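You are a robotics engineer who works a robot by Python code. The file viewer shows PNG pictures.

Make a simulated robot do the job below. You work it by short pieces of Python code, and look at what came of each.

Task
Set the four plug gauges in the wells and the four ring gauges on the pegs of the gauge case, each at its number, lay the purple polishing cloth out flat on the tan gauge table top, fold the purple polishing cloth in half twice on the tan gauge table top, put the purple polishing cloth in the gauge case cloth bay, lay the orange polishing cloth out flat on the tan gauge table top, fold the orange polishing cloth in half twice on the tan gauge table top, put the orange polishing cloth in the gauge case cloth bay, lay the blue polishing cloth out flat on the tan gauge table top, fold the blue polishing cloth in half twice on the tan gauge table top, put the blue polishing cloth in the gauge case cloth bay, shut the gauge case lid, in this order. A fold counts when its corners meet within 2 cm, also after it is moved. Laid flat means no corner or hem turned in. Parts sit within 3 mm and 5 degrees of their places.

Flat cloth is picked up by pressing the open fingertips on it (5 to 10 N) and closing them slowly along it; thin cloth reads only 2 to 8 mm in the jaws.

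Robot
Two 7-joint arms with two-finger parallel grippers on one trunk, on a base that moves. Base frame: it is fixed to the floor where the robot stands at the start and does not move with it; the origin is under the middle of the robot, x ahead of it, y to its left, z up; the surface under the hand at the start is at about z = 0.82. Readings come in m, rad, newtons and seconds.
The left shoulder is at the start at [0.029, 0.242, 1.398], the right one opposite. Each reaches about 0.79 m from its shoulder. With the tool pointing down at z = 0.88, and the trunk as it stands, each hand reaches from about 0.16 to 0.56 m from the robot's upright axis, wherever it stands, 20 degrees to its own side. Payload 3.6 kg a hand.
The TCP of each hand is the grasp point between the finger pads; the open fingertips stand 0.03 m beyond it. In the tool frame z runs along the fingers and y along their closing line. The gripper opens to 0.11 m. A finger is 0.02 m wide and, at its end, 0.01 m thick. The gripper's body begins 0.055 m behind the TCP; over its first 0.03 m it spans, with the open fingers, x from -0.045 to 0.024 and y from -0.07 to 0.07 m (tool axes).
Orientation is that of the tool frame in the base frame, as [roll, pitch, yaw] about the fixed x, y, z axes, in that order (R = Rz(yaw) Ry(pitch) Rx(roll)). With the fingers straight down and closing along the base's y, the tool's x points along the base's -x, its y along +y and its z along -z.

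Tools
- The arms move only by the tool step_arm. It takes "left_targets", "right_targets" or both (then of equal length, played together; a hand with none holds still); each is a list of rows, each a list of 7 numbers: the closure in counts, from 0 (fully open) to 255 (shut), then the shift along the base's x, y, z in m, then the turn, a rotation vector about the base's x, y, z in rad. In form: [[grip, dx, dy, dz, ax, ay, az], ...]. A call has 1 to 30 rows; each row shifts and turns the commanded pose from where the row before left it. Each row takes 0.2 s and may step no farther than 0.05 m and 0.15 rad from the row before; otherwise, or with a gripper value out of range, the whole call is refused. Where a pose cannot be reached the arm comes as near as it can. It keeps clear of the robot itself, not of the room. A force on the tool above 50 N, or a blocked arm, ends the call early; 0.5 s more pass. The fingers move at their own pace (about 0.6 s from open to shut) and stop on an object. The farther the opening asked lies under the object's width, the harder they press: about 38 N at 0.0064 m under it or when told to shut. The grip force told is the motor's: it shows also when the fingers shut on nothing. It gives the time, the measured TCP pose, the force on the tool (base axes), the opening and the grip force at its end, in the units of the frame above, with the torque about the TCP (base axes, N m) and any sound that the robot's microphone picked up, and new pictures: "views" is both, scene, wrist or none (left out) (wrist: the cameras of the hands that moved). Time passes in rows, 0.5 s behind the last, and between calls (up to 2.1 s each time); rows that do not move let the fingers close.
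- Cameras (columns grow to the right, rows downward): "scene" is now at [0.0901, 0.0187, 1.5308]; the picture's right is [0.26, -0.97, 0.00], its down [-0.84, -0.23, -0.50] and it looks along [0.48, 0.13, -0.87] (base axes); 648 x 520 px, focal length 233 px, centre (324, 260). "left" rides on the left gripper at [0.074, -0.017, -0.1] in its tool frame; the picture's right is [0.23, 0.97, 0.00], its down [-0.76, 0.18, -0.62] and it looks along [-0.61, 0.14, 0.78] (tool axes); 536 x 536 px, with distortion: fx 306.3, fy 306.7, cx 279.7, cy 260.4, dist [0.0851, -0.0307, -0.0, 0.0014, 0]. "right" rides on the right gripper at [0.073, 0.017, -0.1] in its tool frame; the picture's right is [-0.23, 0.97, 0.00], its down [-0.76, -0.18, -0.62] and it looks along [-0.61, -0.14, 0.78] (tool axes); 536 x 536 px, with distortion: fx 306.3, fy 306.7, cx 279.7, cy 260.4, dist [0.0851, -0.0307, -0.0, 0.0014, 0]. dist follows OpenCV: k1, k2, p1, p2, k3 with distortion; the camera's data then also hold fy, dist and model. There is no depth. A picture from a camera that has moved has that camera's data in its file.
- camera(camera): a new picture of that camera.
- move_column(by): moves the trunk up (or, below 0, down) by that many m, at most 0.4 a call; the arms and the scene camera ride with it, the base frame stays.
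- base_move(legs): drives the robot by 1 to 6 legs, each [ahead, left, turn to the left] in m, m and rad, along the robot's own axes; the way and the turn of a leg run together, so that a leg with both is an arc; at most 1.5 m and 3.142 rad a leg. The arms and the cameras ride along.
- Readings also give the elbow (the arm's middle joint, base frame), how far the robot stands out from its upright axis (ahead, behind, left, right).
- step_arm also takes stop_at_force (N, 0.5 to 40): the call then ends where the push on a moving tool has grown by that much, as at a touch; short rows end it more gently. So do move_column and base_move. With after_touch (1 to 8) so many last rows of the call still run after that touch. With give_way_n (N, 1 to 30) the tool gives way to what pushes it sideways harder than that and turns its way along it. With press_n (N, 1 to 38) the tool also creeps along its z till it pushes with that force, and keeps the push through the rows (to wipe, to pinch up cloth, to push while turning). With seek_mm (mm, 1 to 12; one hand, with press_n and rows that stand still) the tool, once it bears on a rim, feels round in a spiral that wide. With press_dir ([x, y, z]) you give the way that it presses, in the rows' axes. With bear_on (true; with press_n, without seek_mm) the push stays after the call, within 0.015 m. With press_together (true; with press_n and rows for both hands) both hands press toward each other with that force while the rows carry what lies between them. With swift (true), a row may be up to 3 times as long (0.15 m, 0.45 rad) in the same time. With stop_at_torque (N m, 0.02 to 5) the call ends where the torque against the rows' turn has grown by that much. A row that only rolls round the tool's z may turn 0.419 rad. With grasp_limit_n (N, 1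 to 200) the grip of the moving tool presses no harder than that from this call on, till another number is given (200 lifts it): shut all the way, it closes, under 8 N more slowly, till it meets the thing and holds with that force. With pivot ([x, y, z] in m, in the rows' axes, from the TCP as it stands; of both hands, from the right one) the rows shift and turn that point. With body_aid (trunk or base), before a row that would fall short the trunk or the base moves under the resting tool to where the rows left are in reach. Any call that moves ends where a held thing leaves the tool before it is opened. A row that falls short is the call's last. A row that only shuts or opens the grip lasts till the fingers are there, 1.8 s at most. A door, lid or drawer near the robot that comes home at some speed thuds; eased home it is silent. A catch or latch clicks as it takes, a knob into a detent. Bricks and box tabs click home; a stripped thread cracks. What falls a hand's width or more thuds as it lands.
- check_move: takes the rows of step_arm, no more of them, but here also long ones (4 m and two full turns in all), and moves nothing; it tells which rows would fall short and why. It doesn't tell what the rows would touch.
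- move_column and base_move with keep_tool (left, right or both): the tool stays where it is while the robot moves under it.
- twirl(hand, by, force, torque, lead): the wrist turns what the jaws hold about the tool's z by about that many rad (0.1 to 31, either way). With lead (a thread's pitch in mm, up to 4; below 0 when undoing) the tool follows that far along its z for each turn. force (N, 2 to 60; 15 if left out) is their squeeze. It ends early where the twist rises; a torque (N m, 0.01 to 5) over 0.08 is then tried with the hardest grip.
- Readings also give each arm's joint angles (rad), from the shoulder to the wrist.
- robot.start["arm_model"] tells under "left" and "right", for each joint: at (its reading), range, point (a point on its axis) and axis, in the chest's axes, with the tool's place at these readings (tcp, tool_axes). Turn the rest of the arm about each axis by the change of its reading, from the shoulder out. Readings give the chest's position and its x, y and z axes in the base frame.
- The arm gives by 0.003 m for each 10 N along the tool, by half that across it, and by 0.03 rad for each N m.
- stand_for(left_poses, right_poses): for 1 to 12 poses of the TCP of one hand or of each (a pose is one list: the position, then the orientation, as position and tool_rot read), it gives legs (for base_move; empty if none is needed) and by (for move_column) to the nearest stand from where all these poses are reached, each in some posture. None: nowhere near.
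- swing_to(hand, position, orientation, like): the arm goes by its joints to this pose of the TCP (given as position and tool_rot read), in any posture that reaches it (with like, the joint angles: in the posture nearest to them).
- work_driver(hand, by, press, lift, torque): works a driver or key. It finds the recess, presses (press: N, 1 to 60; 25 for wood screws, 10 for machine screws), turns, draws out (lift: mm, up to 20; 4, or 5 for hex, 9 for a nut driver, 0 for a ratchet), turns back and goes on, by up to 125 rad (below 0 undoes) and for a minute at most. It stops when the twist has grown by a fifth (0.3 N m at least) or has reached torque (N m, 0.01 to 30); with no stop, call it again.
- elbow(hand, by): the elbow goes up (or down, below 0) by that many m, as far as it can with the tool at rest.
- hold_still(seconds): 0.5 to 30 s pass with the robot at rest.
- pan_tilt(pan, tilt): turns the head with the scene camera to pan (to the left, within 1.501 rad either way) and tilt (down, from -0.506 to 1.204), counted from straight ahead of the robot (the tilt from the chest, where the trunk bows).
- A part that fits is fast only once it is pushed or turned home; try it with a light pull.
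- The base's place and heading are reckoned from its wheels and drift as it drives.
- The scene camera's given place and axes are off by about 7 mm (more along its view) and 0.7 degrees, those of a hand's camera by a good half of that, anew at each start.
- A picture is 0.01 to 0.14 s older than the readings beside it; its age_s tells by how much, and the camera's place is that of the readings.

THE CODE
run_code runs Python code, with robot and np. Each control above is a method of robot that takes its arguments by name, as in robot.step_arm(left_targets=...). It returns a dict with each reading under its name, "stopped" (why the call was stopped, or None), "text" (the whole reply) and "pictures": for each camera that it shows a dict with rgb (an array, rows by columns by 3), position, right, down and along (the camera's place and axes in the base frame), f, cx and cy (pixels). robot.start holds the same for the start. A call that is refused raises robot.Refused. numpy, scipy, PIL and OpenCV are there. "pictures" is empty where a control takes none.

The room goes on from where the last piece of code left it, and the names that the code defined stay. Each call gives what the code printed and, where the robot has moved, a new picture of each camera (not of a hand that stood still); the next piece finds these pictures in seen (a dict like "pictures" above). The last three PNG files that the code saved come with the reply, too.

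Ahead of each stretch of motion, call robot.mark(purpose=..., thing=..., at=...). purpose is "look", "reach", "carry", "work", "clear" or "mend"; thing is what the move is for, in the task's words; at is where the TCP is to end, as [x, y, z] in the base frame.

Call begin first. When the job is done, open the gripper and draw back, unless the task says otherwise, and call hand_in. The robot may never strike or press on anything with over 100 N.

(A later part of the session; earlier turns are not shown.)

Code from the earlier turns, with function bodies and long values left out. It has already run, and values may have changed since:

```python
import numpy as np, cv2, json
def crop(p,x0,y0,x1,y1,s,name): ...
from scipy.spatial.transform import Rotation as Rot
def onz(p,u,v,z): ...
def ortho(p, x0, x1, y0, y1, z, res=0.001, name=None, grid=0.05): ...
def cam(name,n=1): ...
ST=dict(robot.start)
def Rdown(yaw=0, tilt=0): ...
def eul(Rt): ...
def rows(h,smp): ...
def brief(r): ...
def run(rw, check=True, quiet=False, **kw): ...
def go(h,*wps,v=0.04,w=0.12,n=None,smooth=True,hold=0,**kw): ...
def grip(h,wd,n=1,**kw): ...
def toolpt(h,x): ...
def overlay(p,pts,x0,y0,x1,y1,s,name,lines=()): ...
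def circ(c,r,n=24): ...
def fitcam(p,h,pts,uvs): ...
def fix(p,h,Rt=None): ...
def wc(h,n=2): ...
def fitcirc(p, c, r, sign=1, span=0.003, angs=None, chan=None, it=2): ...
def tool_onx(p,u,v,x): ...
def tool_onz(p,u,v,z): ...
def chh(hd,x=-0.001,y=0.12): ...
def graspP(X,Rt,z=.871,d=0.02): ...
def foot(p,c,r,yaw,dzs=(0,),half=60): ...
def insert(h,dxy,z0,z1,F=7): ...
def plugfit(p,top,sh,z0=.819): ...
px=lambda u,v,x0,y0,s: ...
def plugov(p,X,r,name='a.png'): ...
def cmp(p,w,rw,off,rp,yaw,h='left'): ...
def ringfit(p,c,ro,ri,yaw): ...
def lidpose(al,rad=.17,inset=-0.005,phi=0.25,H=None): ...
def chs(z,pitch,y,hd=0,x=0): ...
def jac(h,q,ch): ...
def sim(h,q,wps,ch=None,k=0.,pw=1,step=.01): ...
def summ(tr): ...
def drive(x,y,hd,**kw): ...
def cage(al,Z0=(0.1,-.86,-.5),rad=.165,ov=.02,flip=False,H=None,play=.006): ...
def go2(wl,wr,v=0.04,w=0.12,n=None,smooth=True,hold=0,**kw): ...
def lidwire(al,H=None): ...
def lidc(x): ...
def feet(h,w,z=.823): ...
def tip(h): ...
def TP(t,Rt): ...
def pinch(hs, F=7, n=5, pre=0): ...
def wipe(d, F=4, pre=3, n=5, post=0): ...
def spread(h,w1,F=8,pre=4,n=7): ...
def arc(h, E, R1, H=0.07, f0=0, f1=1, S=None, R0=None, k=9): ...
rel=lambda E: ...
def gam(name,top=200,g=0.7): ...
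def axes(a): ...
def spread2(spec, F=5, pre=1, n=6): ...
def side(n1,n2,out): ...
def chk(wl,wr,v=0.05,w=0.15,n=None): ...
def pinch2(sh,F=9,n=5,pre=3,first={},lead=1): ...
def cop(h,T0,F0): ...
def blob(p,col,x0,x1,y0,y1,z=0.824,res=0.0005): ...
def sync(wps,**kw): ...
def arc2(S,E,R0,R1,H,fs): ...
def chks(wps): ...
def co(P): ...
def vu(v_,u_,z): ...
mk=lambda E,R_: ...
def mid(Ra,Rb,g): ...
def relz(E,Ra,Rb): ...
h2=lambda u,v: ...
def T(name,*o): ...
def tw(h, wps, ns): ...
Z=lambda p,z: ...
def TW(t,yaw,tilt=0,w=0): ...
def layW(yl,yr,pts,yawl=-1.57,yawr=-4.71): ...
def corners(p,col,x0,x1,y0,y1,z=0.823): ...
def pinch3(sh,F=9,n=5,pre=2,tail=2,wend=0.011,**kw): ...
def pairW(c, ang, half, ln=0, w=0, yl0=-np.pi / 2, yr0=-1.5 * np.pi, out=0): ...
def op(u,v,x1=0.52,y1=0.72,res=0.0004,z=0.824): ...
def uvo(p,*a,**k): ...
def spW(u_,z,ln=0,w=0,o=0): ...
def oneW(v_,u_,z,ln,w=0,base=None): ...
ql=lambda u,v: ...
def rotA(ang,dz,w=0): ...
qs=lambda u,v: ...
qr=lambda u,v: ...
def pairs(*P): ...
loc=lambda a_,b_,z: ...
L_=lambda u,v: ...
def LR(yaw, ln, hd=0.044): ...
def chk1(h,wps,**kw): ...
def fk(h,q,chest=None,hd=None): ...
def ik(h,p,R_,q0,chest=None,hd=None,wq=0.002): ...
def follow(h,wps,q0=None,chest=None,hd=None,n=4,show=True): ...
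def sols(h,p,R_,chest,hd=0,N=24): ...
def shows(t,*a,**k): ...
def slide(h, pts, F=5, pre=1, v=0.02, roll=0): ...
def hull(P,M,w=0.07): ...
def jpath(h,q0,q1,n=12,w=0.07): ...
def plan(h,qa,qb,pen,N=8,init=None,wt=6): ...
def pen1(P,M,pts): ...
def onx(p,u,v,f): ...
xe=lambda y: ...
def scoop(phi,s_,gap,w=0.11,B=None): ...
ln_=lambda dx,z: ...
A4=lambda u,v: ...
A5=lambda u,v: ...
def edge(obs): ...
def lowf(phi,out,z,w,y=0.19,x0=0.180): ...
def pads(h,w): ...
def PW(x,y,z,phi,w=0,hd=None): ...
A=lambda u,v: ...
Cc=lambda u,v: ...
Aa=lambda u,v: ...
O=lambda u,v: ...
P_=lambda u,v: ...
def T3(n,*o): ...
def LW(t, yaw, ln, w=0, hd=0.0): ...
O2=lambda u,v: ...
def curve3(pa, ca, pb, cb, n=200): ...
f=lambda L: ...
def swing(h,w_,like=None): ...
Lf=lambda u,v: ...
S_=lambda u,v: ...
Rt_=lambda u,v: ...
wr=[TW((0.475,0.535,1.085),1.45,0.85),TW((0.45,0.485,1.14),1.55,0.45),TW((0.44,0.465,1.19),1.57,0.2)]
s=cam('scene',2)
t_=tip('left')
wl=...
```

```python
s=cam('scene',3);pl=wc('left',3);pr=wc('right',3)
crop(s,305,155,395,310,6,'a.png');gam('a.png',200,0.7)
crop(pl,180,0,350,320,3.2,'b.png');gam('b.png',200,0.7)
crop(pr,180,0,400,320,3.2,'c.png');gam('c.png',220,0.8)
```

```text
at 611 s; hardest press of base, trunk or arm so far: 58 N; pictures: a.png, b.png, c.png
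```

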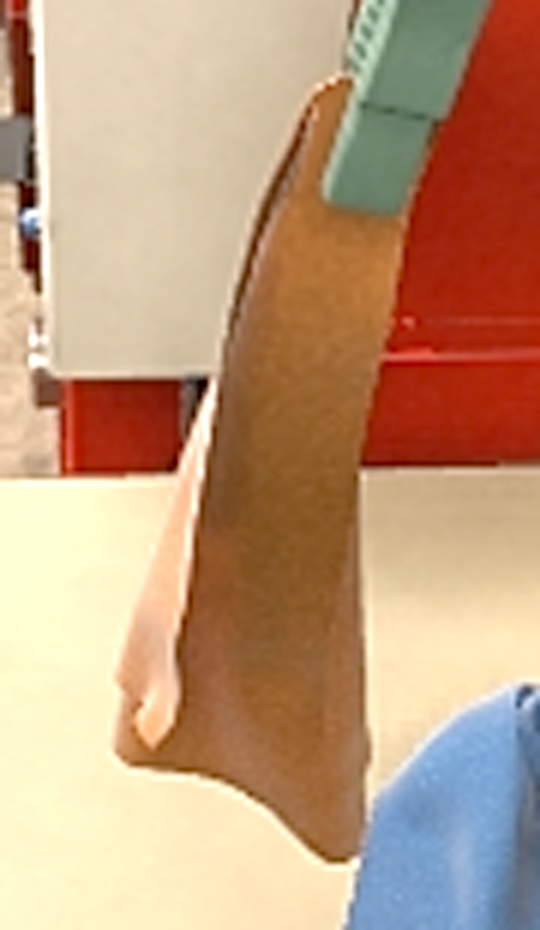

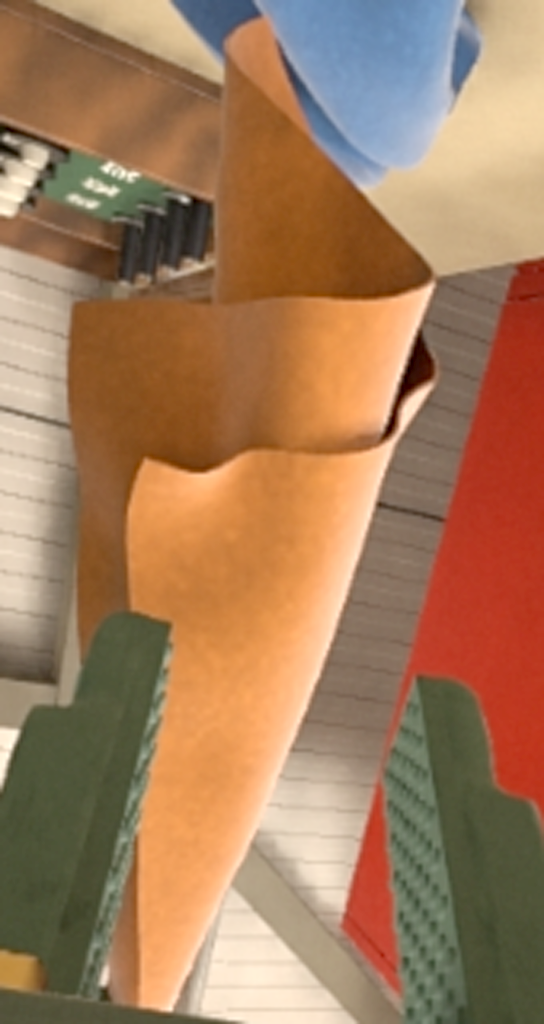

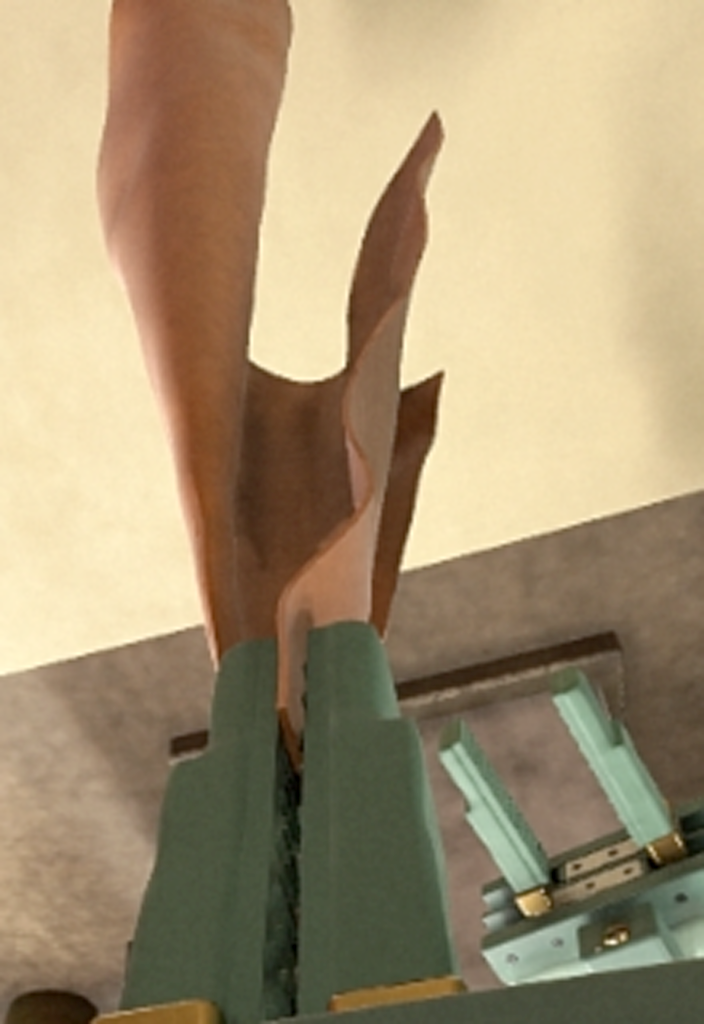

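```python
S_=lambda u,v:(s,*px(u,v,305,155,6));Lf=lambda u,v:(pl,*px(u,v,180,0,3.2));Rt_=lambda u,v:(pr,*px(u,v,180,0,3.2))
Cc_=toolpt('right',[0.008,0,0.007]);print('C',Cc_)
Bc=T3('B',Lf(145,457),Rt_(442,372),S_(155,748));T3('B lr',Lf(145,457),Rt_(442,372));Dc=T3('D',Lf(73,302),Rt_(436,112),S_(350,862));T3('D lr',Lf(73,302),Rt_(436,112))
print(np.linalg.norm(Bc-Cc_),np.linalg.norm(Dc-Cc_))
f=lambda L:[px(u,v,180,0,3.2) for u,v in L]
print('hem to C');curve3(pl,f([(128,510),(128,580)]),pr,f([(442,372),(436,435),(412,510),(388,620)]))
print('hem to A');curve3(pl,f([(175,465),(205,470),(250,450),(320,452),(385,440)]),s,[px(u,v,305,155,6) for u,v in[(155,748),(137,730),(135,705),(118,685),(120,670)]])
overlay(s,[Bc,Dc,Cc_],305,155,395,310,6,'a.png')
```

```text
C [0.4402 0.4528 1.211 ]
B [0.4055 0.5173 1.001 ] [0.0005, 0.0003, 0.0007]
B lr [0.4052 0.5175 1.0005] [0.0, 0.0]
D [0.3935 0.4568 0.9659] [0.0042, 0.007, 0.01]
D lr [0.3962 0.463  0.9679] [0.0001, 0.0001]
0.22239967106063302 0.24953523249566817
hem to C
(219.65625, 159.03125) [0.4053 0.5109 1.0136] [0.0007, 0.0007]
(219.65625, 180.90625) [0.408  0.5074 1.0309] [0.0, 0.0]
hem to A
(234.34375, 144.96875) [0.4116 0.5211 1.0007] [0.0, 0.0]
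(243.71875, 146.53125) [0.4184 0.5235 1.0002] [0.0, 0.0]
(257.78125, 140.28125) [0.4289 0.5236 0.9935] [0.0, 0.0]
(279.65625, 140.90625) [0.4446 0.5297 0.9903] [0.0, 0.0]
(299.96875, 137.15625) [0.4603 0.5295 0.983 ] [0.0016, 0.0016]
at 611 s; hardest press of base, trunk or arm so far: 58 N; pictures: a.png
```

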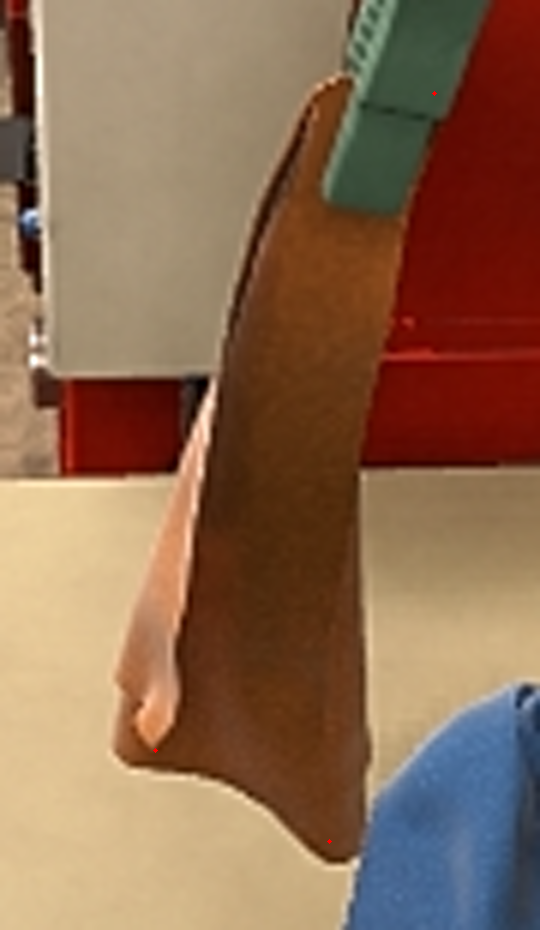

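```python
Rz=Rot.from_euler('z',0.38-1.57);tr=np.array([0.42,0.52,1.19]);Bx=tr+Rz.apply(Bc-tip('right'));hdg=np.radians(18)+0.38-1.57;print(Bx,hdg)
tl=1.35;dd=Rdown(hdg,tl).apply([0,0,1])
wr=[TW(tr,0.38,0.2,0)];wl=[TW(Bx-dd*0.06+[0,0,0.008],hdg,tl,0.034)]
follow('right',wr);follow('left',wl);print(chk(wl,wr))
go2(wl,wr,v=0.02,w=0.09,hold=2,quiet=True);print(tip('left'))
```

```text
[0.4555 0.5716 1.001 ] -0.8758407346410207
    [ 2.16  0.27 -1.54  1.58  2.5  -1.96  1.6 ] 0.0001 elbow [0.29 0.23 1.35]
    [ 0.45  0.91 -0.68  2.3   0.8  -0.53  0.39] 0.0001 elbow [0.11 1.01 1.02]
(10, 'every row is in reach')
[0.418  0.6162 1.0227]
at 614 s; hardest press of base, trunk or arm so far: 58 N; pictures: scene, right, left
```

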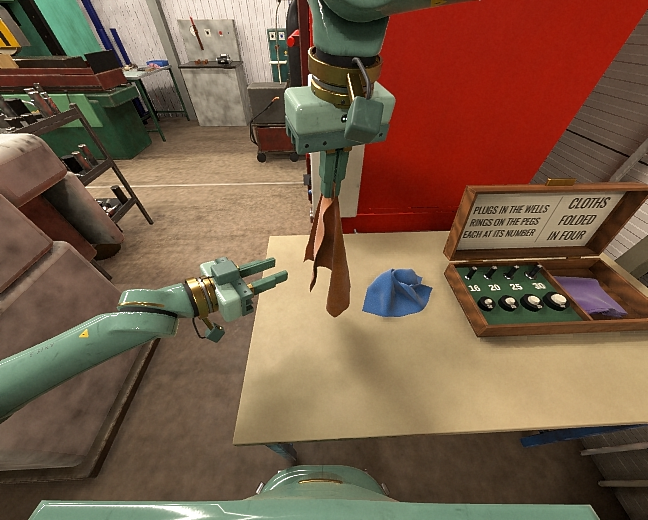

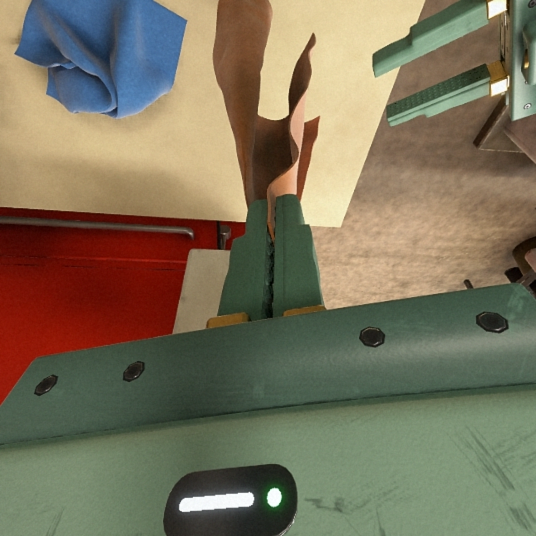

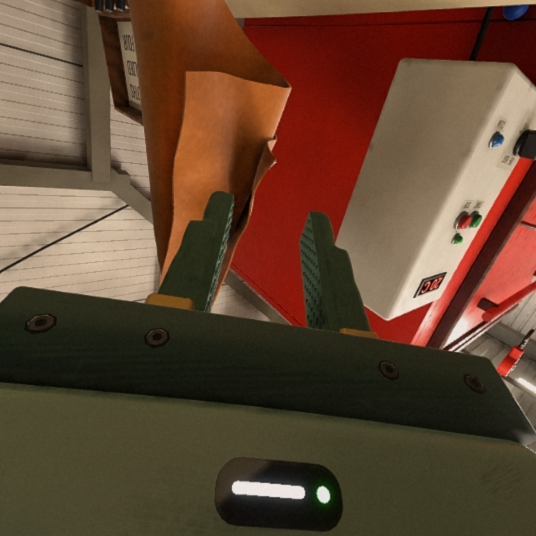

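```python
s=cam('scene',2);pl=wc('left',2);pr=wc('right',2)
overlay(pl,[Bx],150,20,400,330,3,'b.png');gam('b.png',200,0.7)
overlay(pr,[Bx],200,20,450,330,3,'c.png');gam('c.png',220,0.8)
side('b.png','c.png','a.png')
```

```text
at 616 s; hardest press of base, trunk or arm so far: 58 N; pictures: a.png
```

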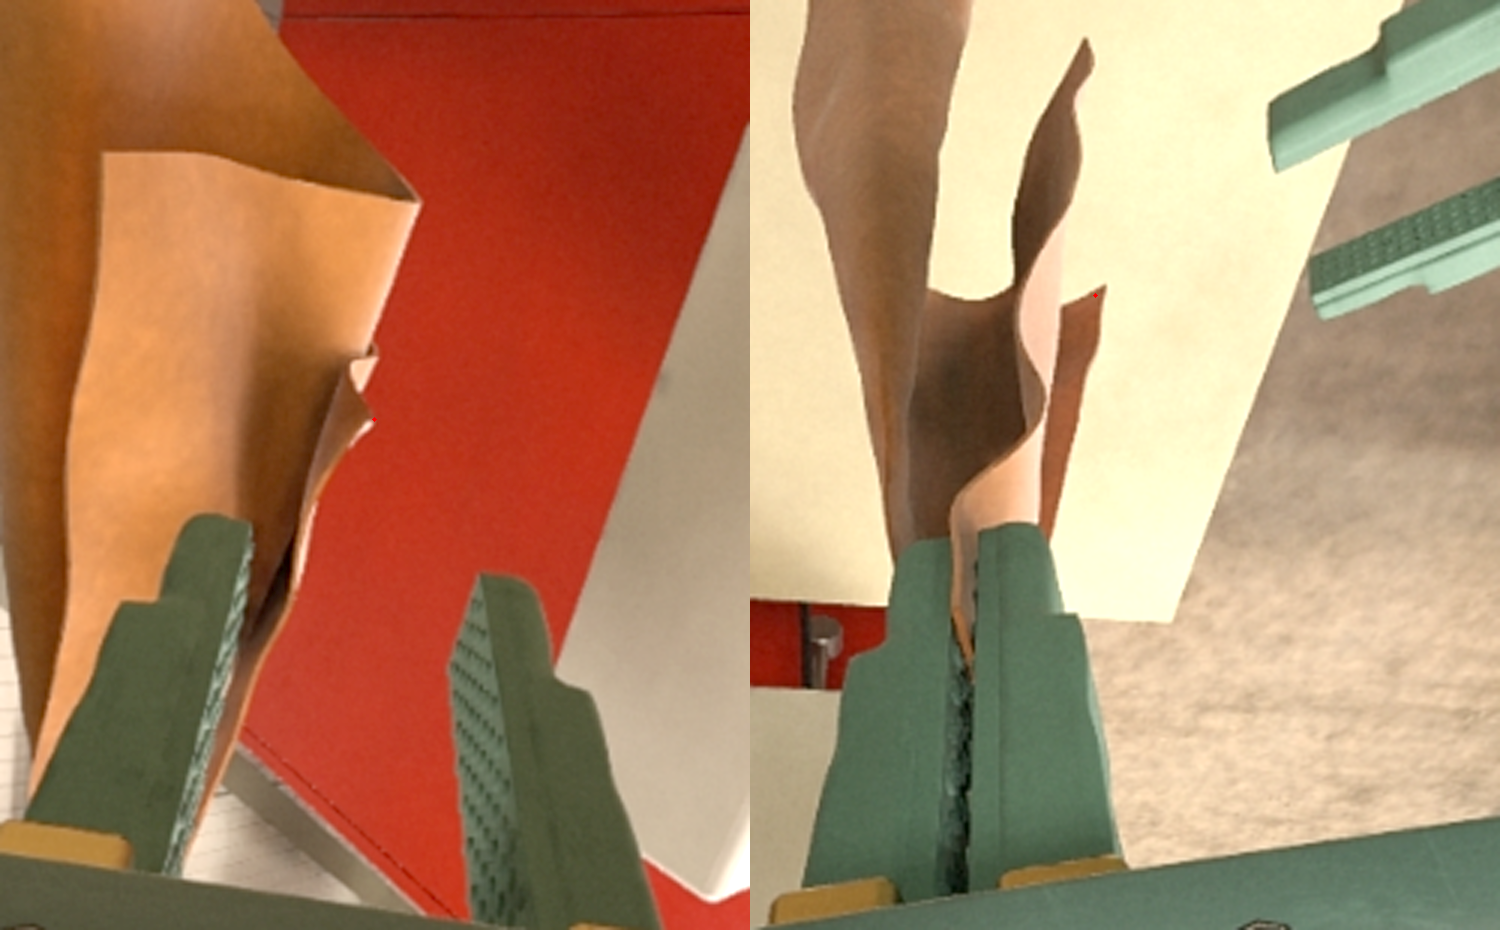

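```python
Bn=T3('B',(pl,*px(373,423,150,20,3)),(pr,*px(1105-750,285,200,20,3)))
Rl=Rdown(hdg,tl);Gb=Bn+dd*0.022+Rl.apply([-0.0105,-0.003,0]);print(Gb,Rl.apply([0,1,0]))
go('left',TW(Gb-dd*0.04,hdg,tl,0.027),TW(Gb,hdg,tl,0.027),v=0.016,w=0.08,quiet=True)
pl=wc('left',2);pr=wc('right',2)
crop(pl,170,90,380,330,3.5,'b.png');gam('b.png',200,0.7)
crop(pr,220,0,430,240,3.5,'c.png');gam('c.png',220,0.8)
side('b.png','c.png','a.png')
```

```text
B [0.4523 0.5744 1.0011] [0.0004, 0.0004]
[0.4652 0.5542 1.0065] [0.7681 0.6404 0.    ]
at 618 s; hardest press of base, trunk or arm so far: 58 N; pictures: scene, left, a.png
```

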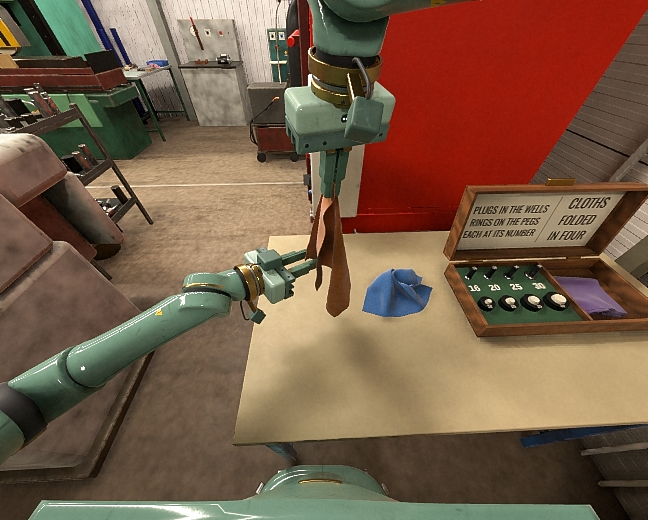

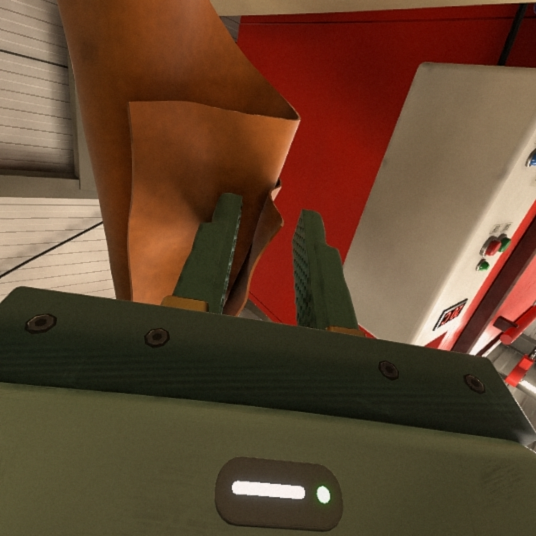

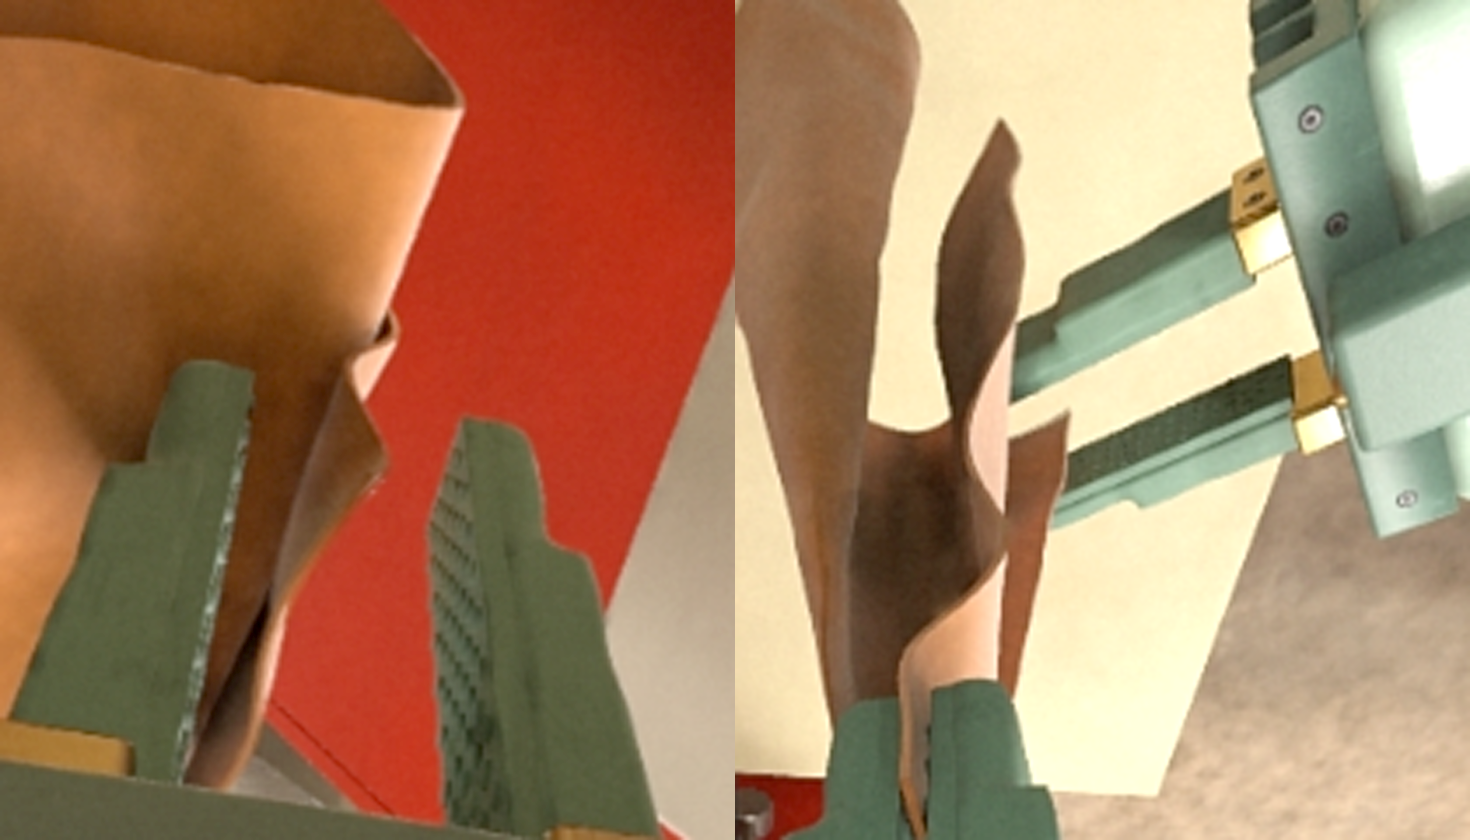

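```python
t_=tip('left')+Rl.apply([0,0.002,0])
sync({'left':[TW(t_,hdg,tl,0.014),TW(t_,hdg,tl,0),TW(t_,hdg,tl,0)]},quiet=True);print(ST['left_width'],ST['left_finger_force'])
assert 0.0012<ST['left_width']<0.003
robot.mark(purpose='work',thing='orange polishing cloth',at=[0.49,0.675,1.115])
wl=[TW((0.47,0.625,1.04),-1.2,0.7,0),TW((0.49,0.675,1.085),-1.55,0.0,0)]
wr=[TW((0.455,0.485,1.14),1.0,0.1,0),TW((0.49,0.457,1.085),1.59,0.0,0)]
follow('left',wl);follow('right',wr);print(chk(wl,wr))
go2(wl,wr,v=0.02,w=0.09,hold=2)
s=cam('scene',2);crop(s,200,120,400,330,4,'a.png');gam('a.png',220,0.8)
```

```text
0.0018 37.8
    [ 1.35  0.81 -1.13  1.88  1.91 -1.33  0.17] 0.0 elbow [0.24 0.98 1.14]
    [ 1.85  0.49 -1.51  1.44  2.43 -2.13  0.15] 0.0001 elbow [0.3  0.89 1.26]
    [ 1.94  0.32 -1.45  1.47  2.48 -2.09  0.9 ] 0.0001 elbow [0.31 0.22 1.29]
    [ 1.82  0.29 -1.46  1.32  2.41 -2.17  0.21] 0.0 elbow [0.32 0.23 1.25]
(12, 'every row is in reach')
t 624.3
 left p [0.4901, 0.6758, 1.1144] rot [-3.137, 0.003, 1.595] F [0.2, 0.0, -0.4] w 0.0018 gf 37.6 elbow [0.3  0.89 1.27] q [ 1.9  0.5 -1.6  1.4  2.4 -2.1  0.1]
 right p [0.4907, 0.4576, 1.1151] rot [-3.136, -0.002, -1.552] F [-0.3, 0.1, -0.2] w 0.0018 gf 38.0 elbow [0.32 0.23 1.28] q [ 1.9  0.3 -1.6  1.3  2.4 -2.   0.1]
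 >> left joints allow a turn about the tool's z of: [3.665, -3.491]
 >> right joints allow a turn about the tool's z of: [3.316, -3.665]
at 625 s; hardest press of base, trunk or arm so far: 58 N; pictures: scene, right, left, a.png
```

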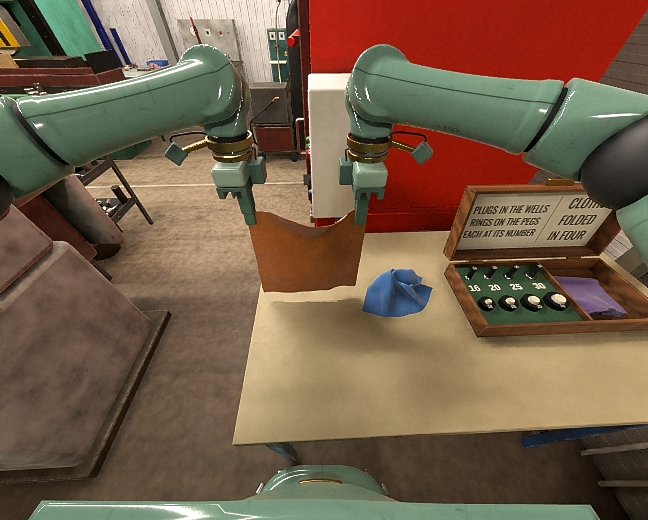

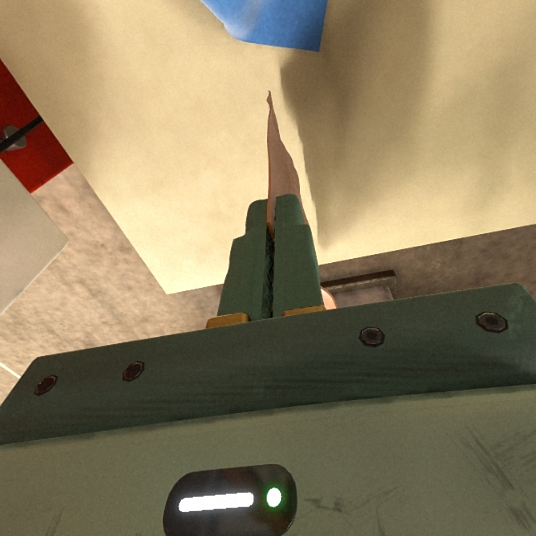

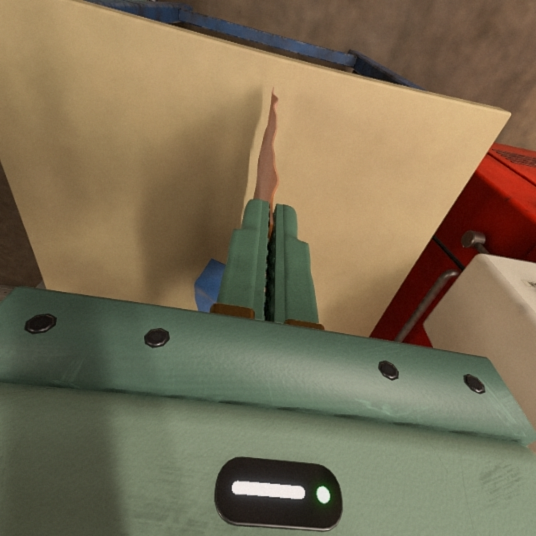

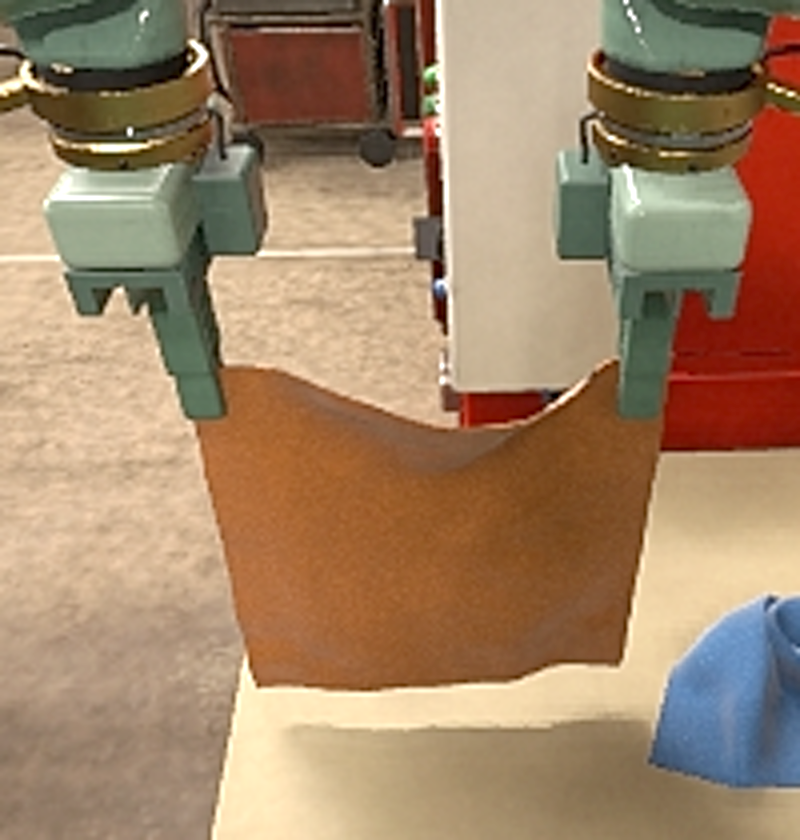

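```python
pts=[(0.492,1.038,0,0),(0.472,1.0,.05,0),(0.38,0.912,.14,0),(0.305,0.862,.2,0),(0.268,0.845,.2,0)]
wl,wr=layW(0.677,0.448,pts,-1.55,1.59)
follow('right',wr);print(chk(wl,wr,0.02))
robot.mark(purpose='work',thing='orange polishing cloth',at=[0.262,0.677,0.874])
go2(wl,wr,v=0.02,w=0.09)
s=cam('scene',2);pl=wc('left',2);pr=wc('right',2)
```

```text
[ 1.76  0.33 -1.52  1.37  2.3  -2.03  0.13] 0.0 elbow [0.32 0.22 1.23]
    [ 1.69  0.39 -1.53  1.54  2.14 -1.93  0.19] 0.0 elbow [0.32 0.2  1.21]
    [ 1.52  0.5  -1.64  1.99  1.78 -1.79  0.48] 0.0 elbow [0.3  0.16 1.16]
    [ 1.36  0.51 -1.74  2.22  1.53 -1.85  0.76] 0.0 elbow [0.29 0.16 1.11]
    [ 1.27  0.5  -1.77  2.29  1.46 -1.93  0.88] 0.0 elbow [0.28 0.16 1.09]
(20, 'every row is in reach')
t 629.0
 left p [0.2618, 0.6768, 0.875] rot [2.939, 0.005, 1.585] F [0.5, -0.8, -0.2] w 0.0018 gf 38.0 elbow [0.25 0.96 1.11] q [ 1.3  0.7 -1.8  2.4  1.4 -1.8  0.8]
 right p [0.2611, 0.4481, 0.8746] rot [-2.948, -0.004, -1.547] F [0.2, 0.2, -0.1] w 0.0018 gf 38.4 elbow [0.31 0.18 1.14] q [ 1.5  0.4 -2.   2.3  1.4 -1.7  0.9]
 >> left joints allow a turn about the tool's z of: [3.84, -2.269]
 >> right joints allow a turn about the tool's z of: [2.094, -4.014]
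at 629 s; hardest press of base, trunk or arm so far: 58 N; pictures: scene, right, left
```

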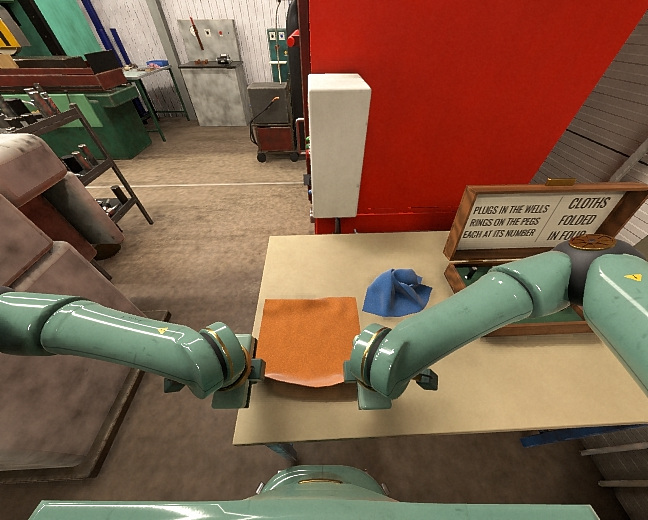

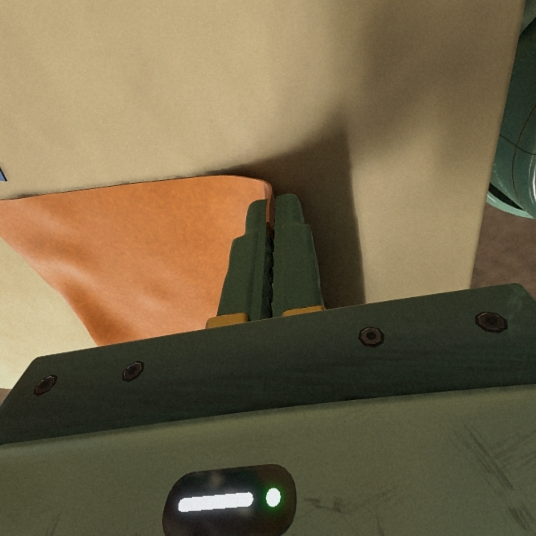

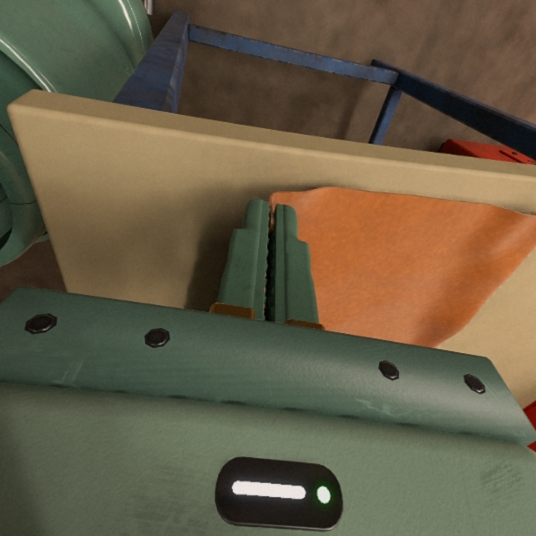

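```python
robot.mark(purpose='clear',thing='orange polishing cloth',at=[0.35,0.677,0.93])
wl,wr=layW(0.677,0.448,[(0.266,0.845,.2,0.03),(0.264,0.846,.2,0.056),(0.262,0.848,.2,0.056),(0.275,0.88,.15,0.056),(0.35,0.90,0,0.046)],-1.55,1.59)
sync({'left':tw('left',wl,[1,1,1,2,4]),'right':tw('right',wr,[1,1,1,2,4])},quiet=True)
s=cam('scene',3);pl=wc('left',3);pr=wc('right',3)
ortho(pl,0.2,0.53,0.40,0.73,0.822,0.0005,'a.png');ortho(pr,0.2,0.53,0.40,0.73,0.822,0.0005,'b.png');side('a.png','b.png','c.png')
crop(s,220,270,420,430,5,'d.png')
```

```text
at 631 s; hardest press of base, trunk or arm so far: 58 N; pictures: scene, right, left, c.png, d.png
```

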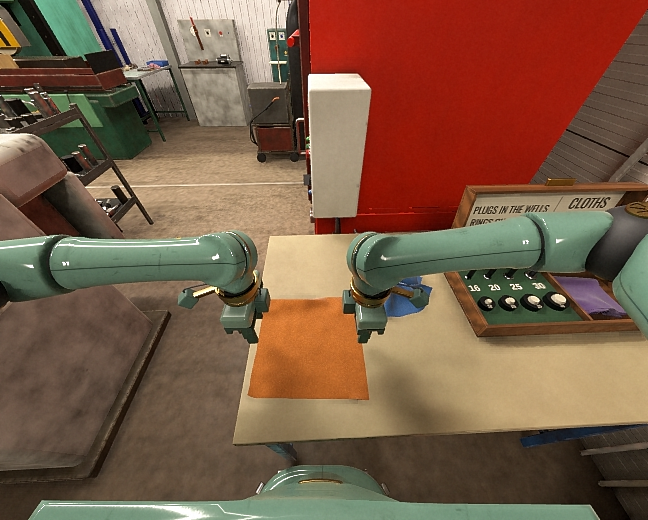

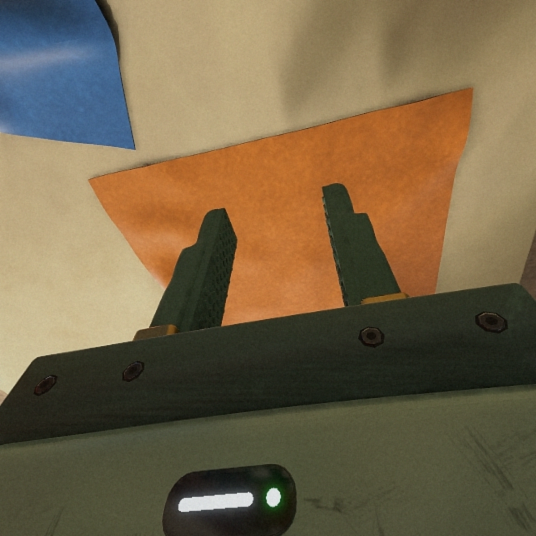

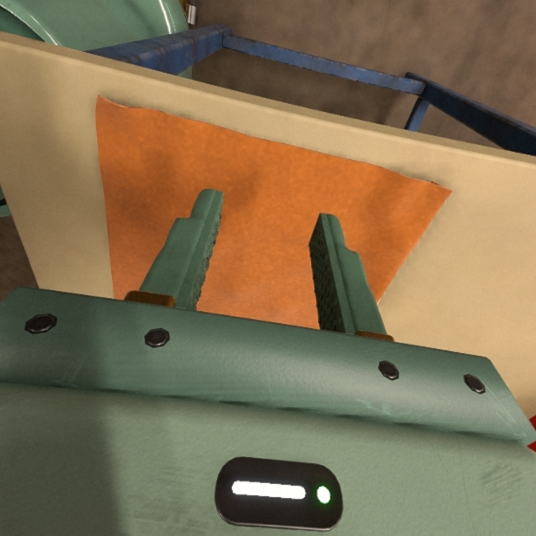

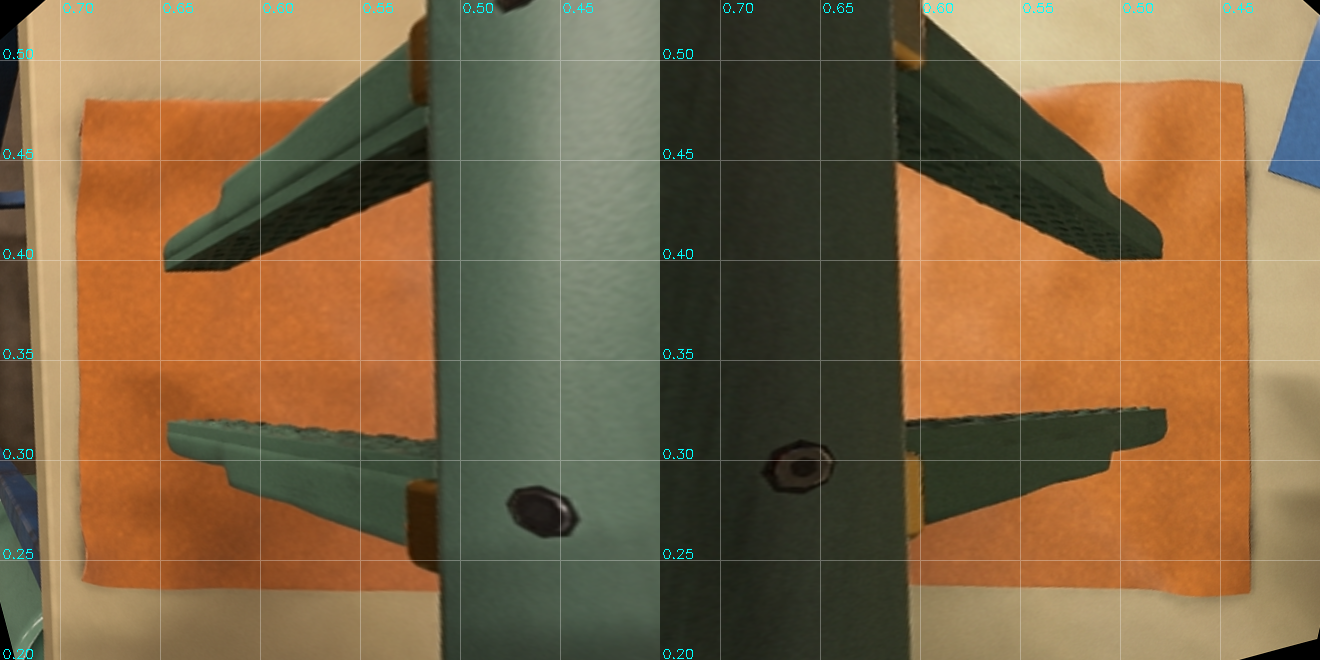

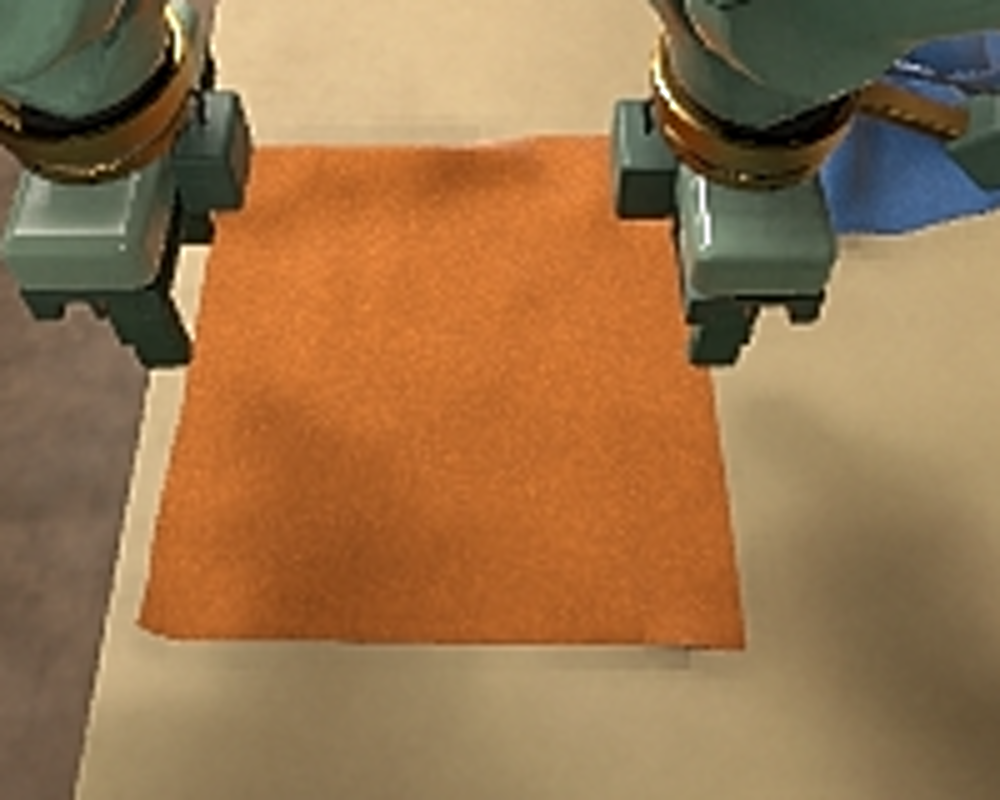

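```python
for nm,p,uvs in(('L',pl,((97,96),(452,191))),('R',pr,((472,88),(88,180)))): print(nm,[onz(p,*uv,0.8225).round(4) for uv in uvs])
robot.mark(purpose='reach',thing='orange polishing cloth',at=[0.361,0.678,0.853])
Pl=np.array([0.3615,0.678]);Pr=np.array([0.364,0.449])
go2([TW((*Pl,0.86),-1.57,0,.046),TW((*Pl,0.828),-1.57,0,.046)],[TW((*Pr,0.86),1.57,0,.046),TW((*Pr,0.828),1.57,0,.046)],v=0.016,quiet=True)
FT={h:(np.array(ST[h+'_torque']),np.array(ST[h+'_ft_force'])) for h in('left','right')}
wipe({'left':(0,0),'right':(0,0)},F=8,pre=3,n=1)
for h in FT: print(h,tip(h).round(4),cop(h,*FT[h]))
pl=wc('left',2);pr=wc('right',2)
```

```text
L [array([0.2396, 0.6886, 0.8225]), array([0.4805, 0.6872, 0.8225])]
R [array([0.2342, 0.4355, 0.8225]), array([0.4876, 0.4395, 0.8225])]
t 634.1
 left p [0.362, 0.678, 0.8533] rot [3.136, -0.002, 1.574] F [0.3, 1.2, 8.5] w 0.0460 gf 0.0 elbow [0.26 0.94 1.12] q [ 1.3  0.7 -1.7  1.9  1.7 -1.6  0.2]
 right p [0.3644, 0.4489, 0.8535] rot [-3.138, 0.0, -1.571] F [0.0, -1.3, 9.1] w 0.0455 gf 0.0 elbow [0.3  0.18 1.14] q [ 1.5  0.4 -1.8  1.8  1.7 -1.5  0.3]
 >> left joints allow a turn about the tool's z of: [3.142, -2.793]
 >> right joints allow a turn about the tool's z of: [2.618, -3.316]
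left [0.3622 0.6781 0.8233] (array([-0.0018,  0.0111]), array([ 1.5,  0.4, -9. ]))
right [0.3645 0.4489 0.8235] (array([ 0.0046, -0.0099]), array([ 1.3, -0. , -9. ]))
at 634 s; hardest press of base, trunk or arm so far: 58 N; pictures: scene, right, left
```

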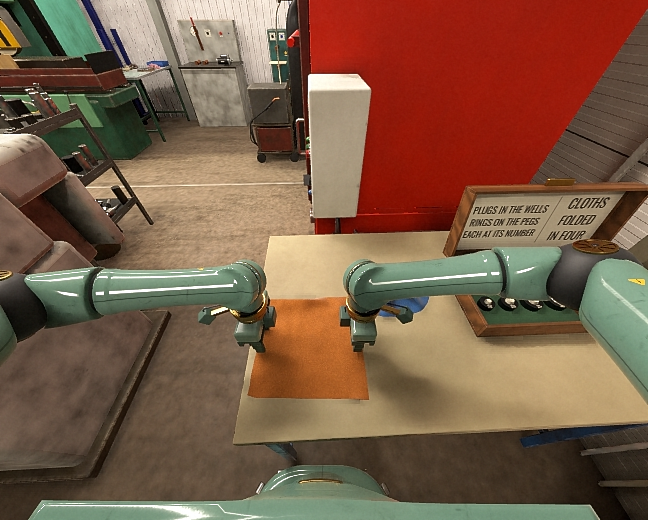

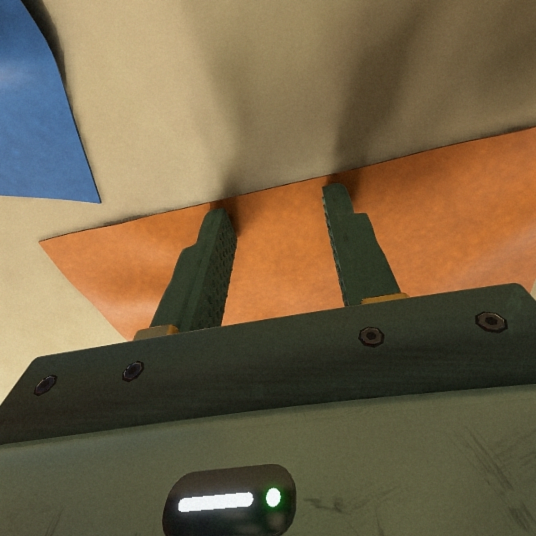

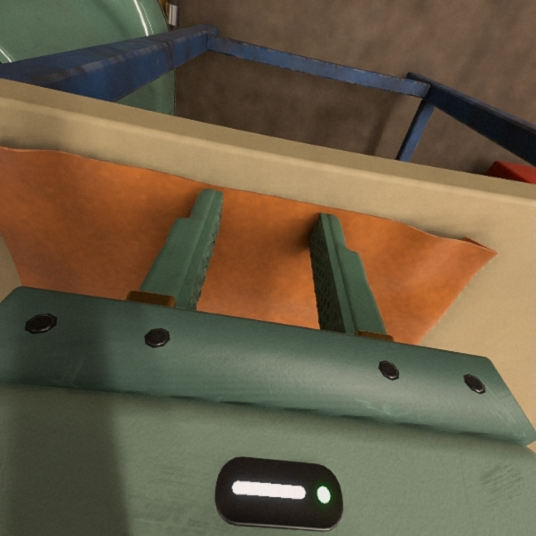

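```python
robot.mark(purpose='work',thing='orange polishing cloth',at=[0.36,0.66,0.98])
pinch3({'left':(0,0),'right':(0,0)},F=9,n=5,pre=1)
pl=wc('left',2);pr=wc('right',2);s=cam('scene',2)
ortho(pl,0.2,0.53,0.60,0.73,0.8225,0.0004,'a.png',grid=0.02);ortho(pr,0.2,0.53,0.40,0.53,0.8225,0.0004,'b.png',grid=0.02);side('a.png','b.png','c.png')
```

```text
t 641.5
 left p [0.3618, 0.6777, 0.8533] rot [3.135, 0.0, 1.574] F [-0.7, 1.6, 7.6] w 0.0023 gf 38.3 elbow [0.26 0.94 1.11] q [ 1.3  0.7 -1.7  1.9  1.7 -1.6  0.2]
 right p [0.364, 0.4497, 0.8534] rot [3.142, 0.006, -1.573] F [-0.8, 0.3, 9.7] w 0.0026 gf 14.2 elbow [0.3  0.18 1.14] q [ 1.5  0.4 -1.8  1.8  1.7 -1.5  0.3]
 >> left joints allow a turn about the tool's z of: [3.142, -2.793]
 >> right joints allow a turn about the tool's z of: [2.618, -3.316]
at 642 s; hardest press of base, trunk or arm so far: 58 N; pictures: scene, right, left, c.png
```

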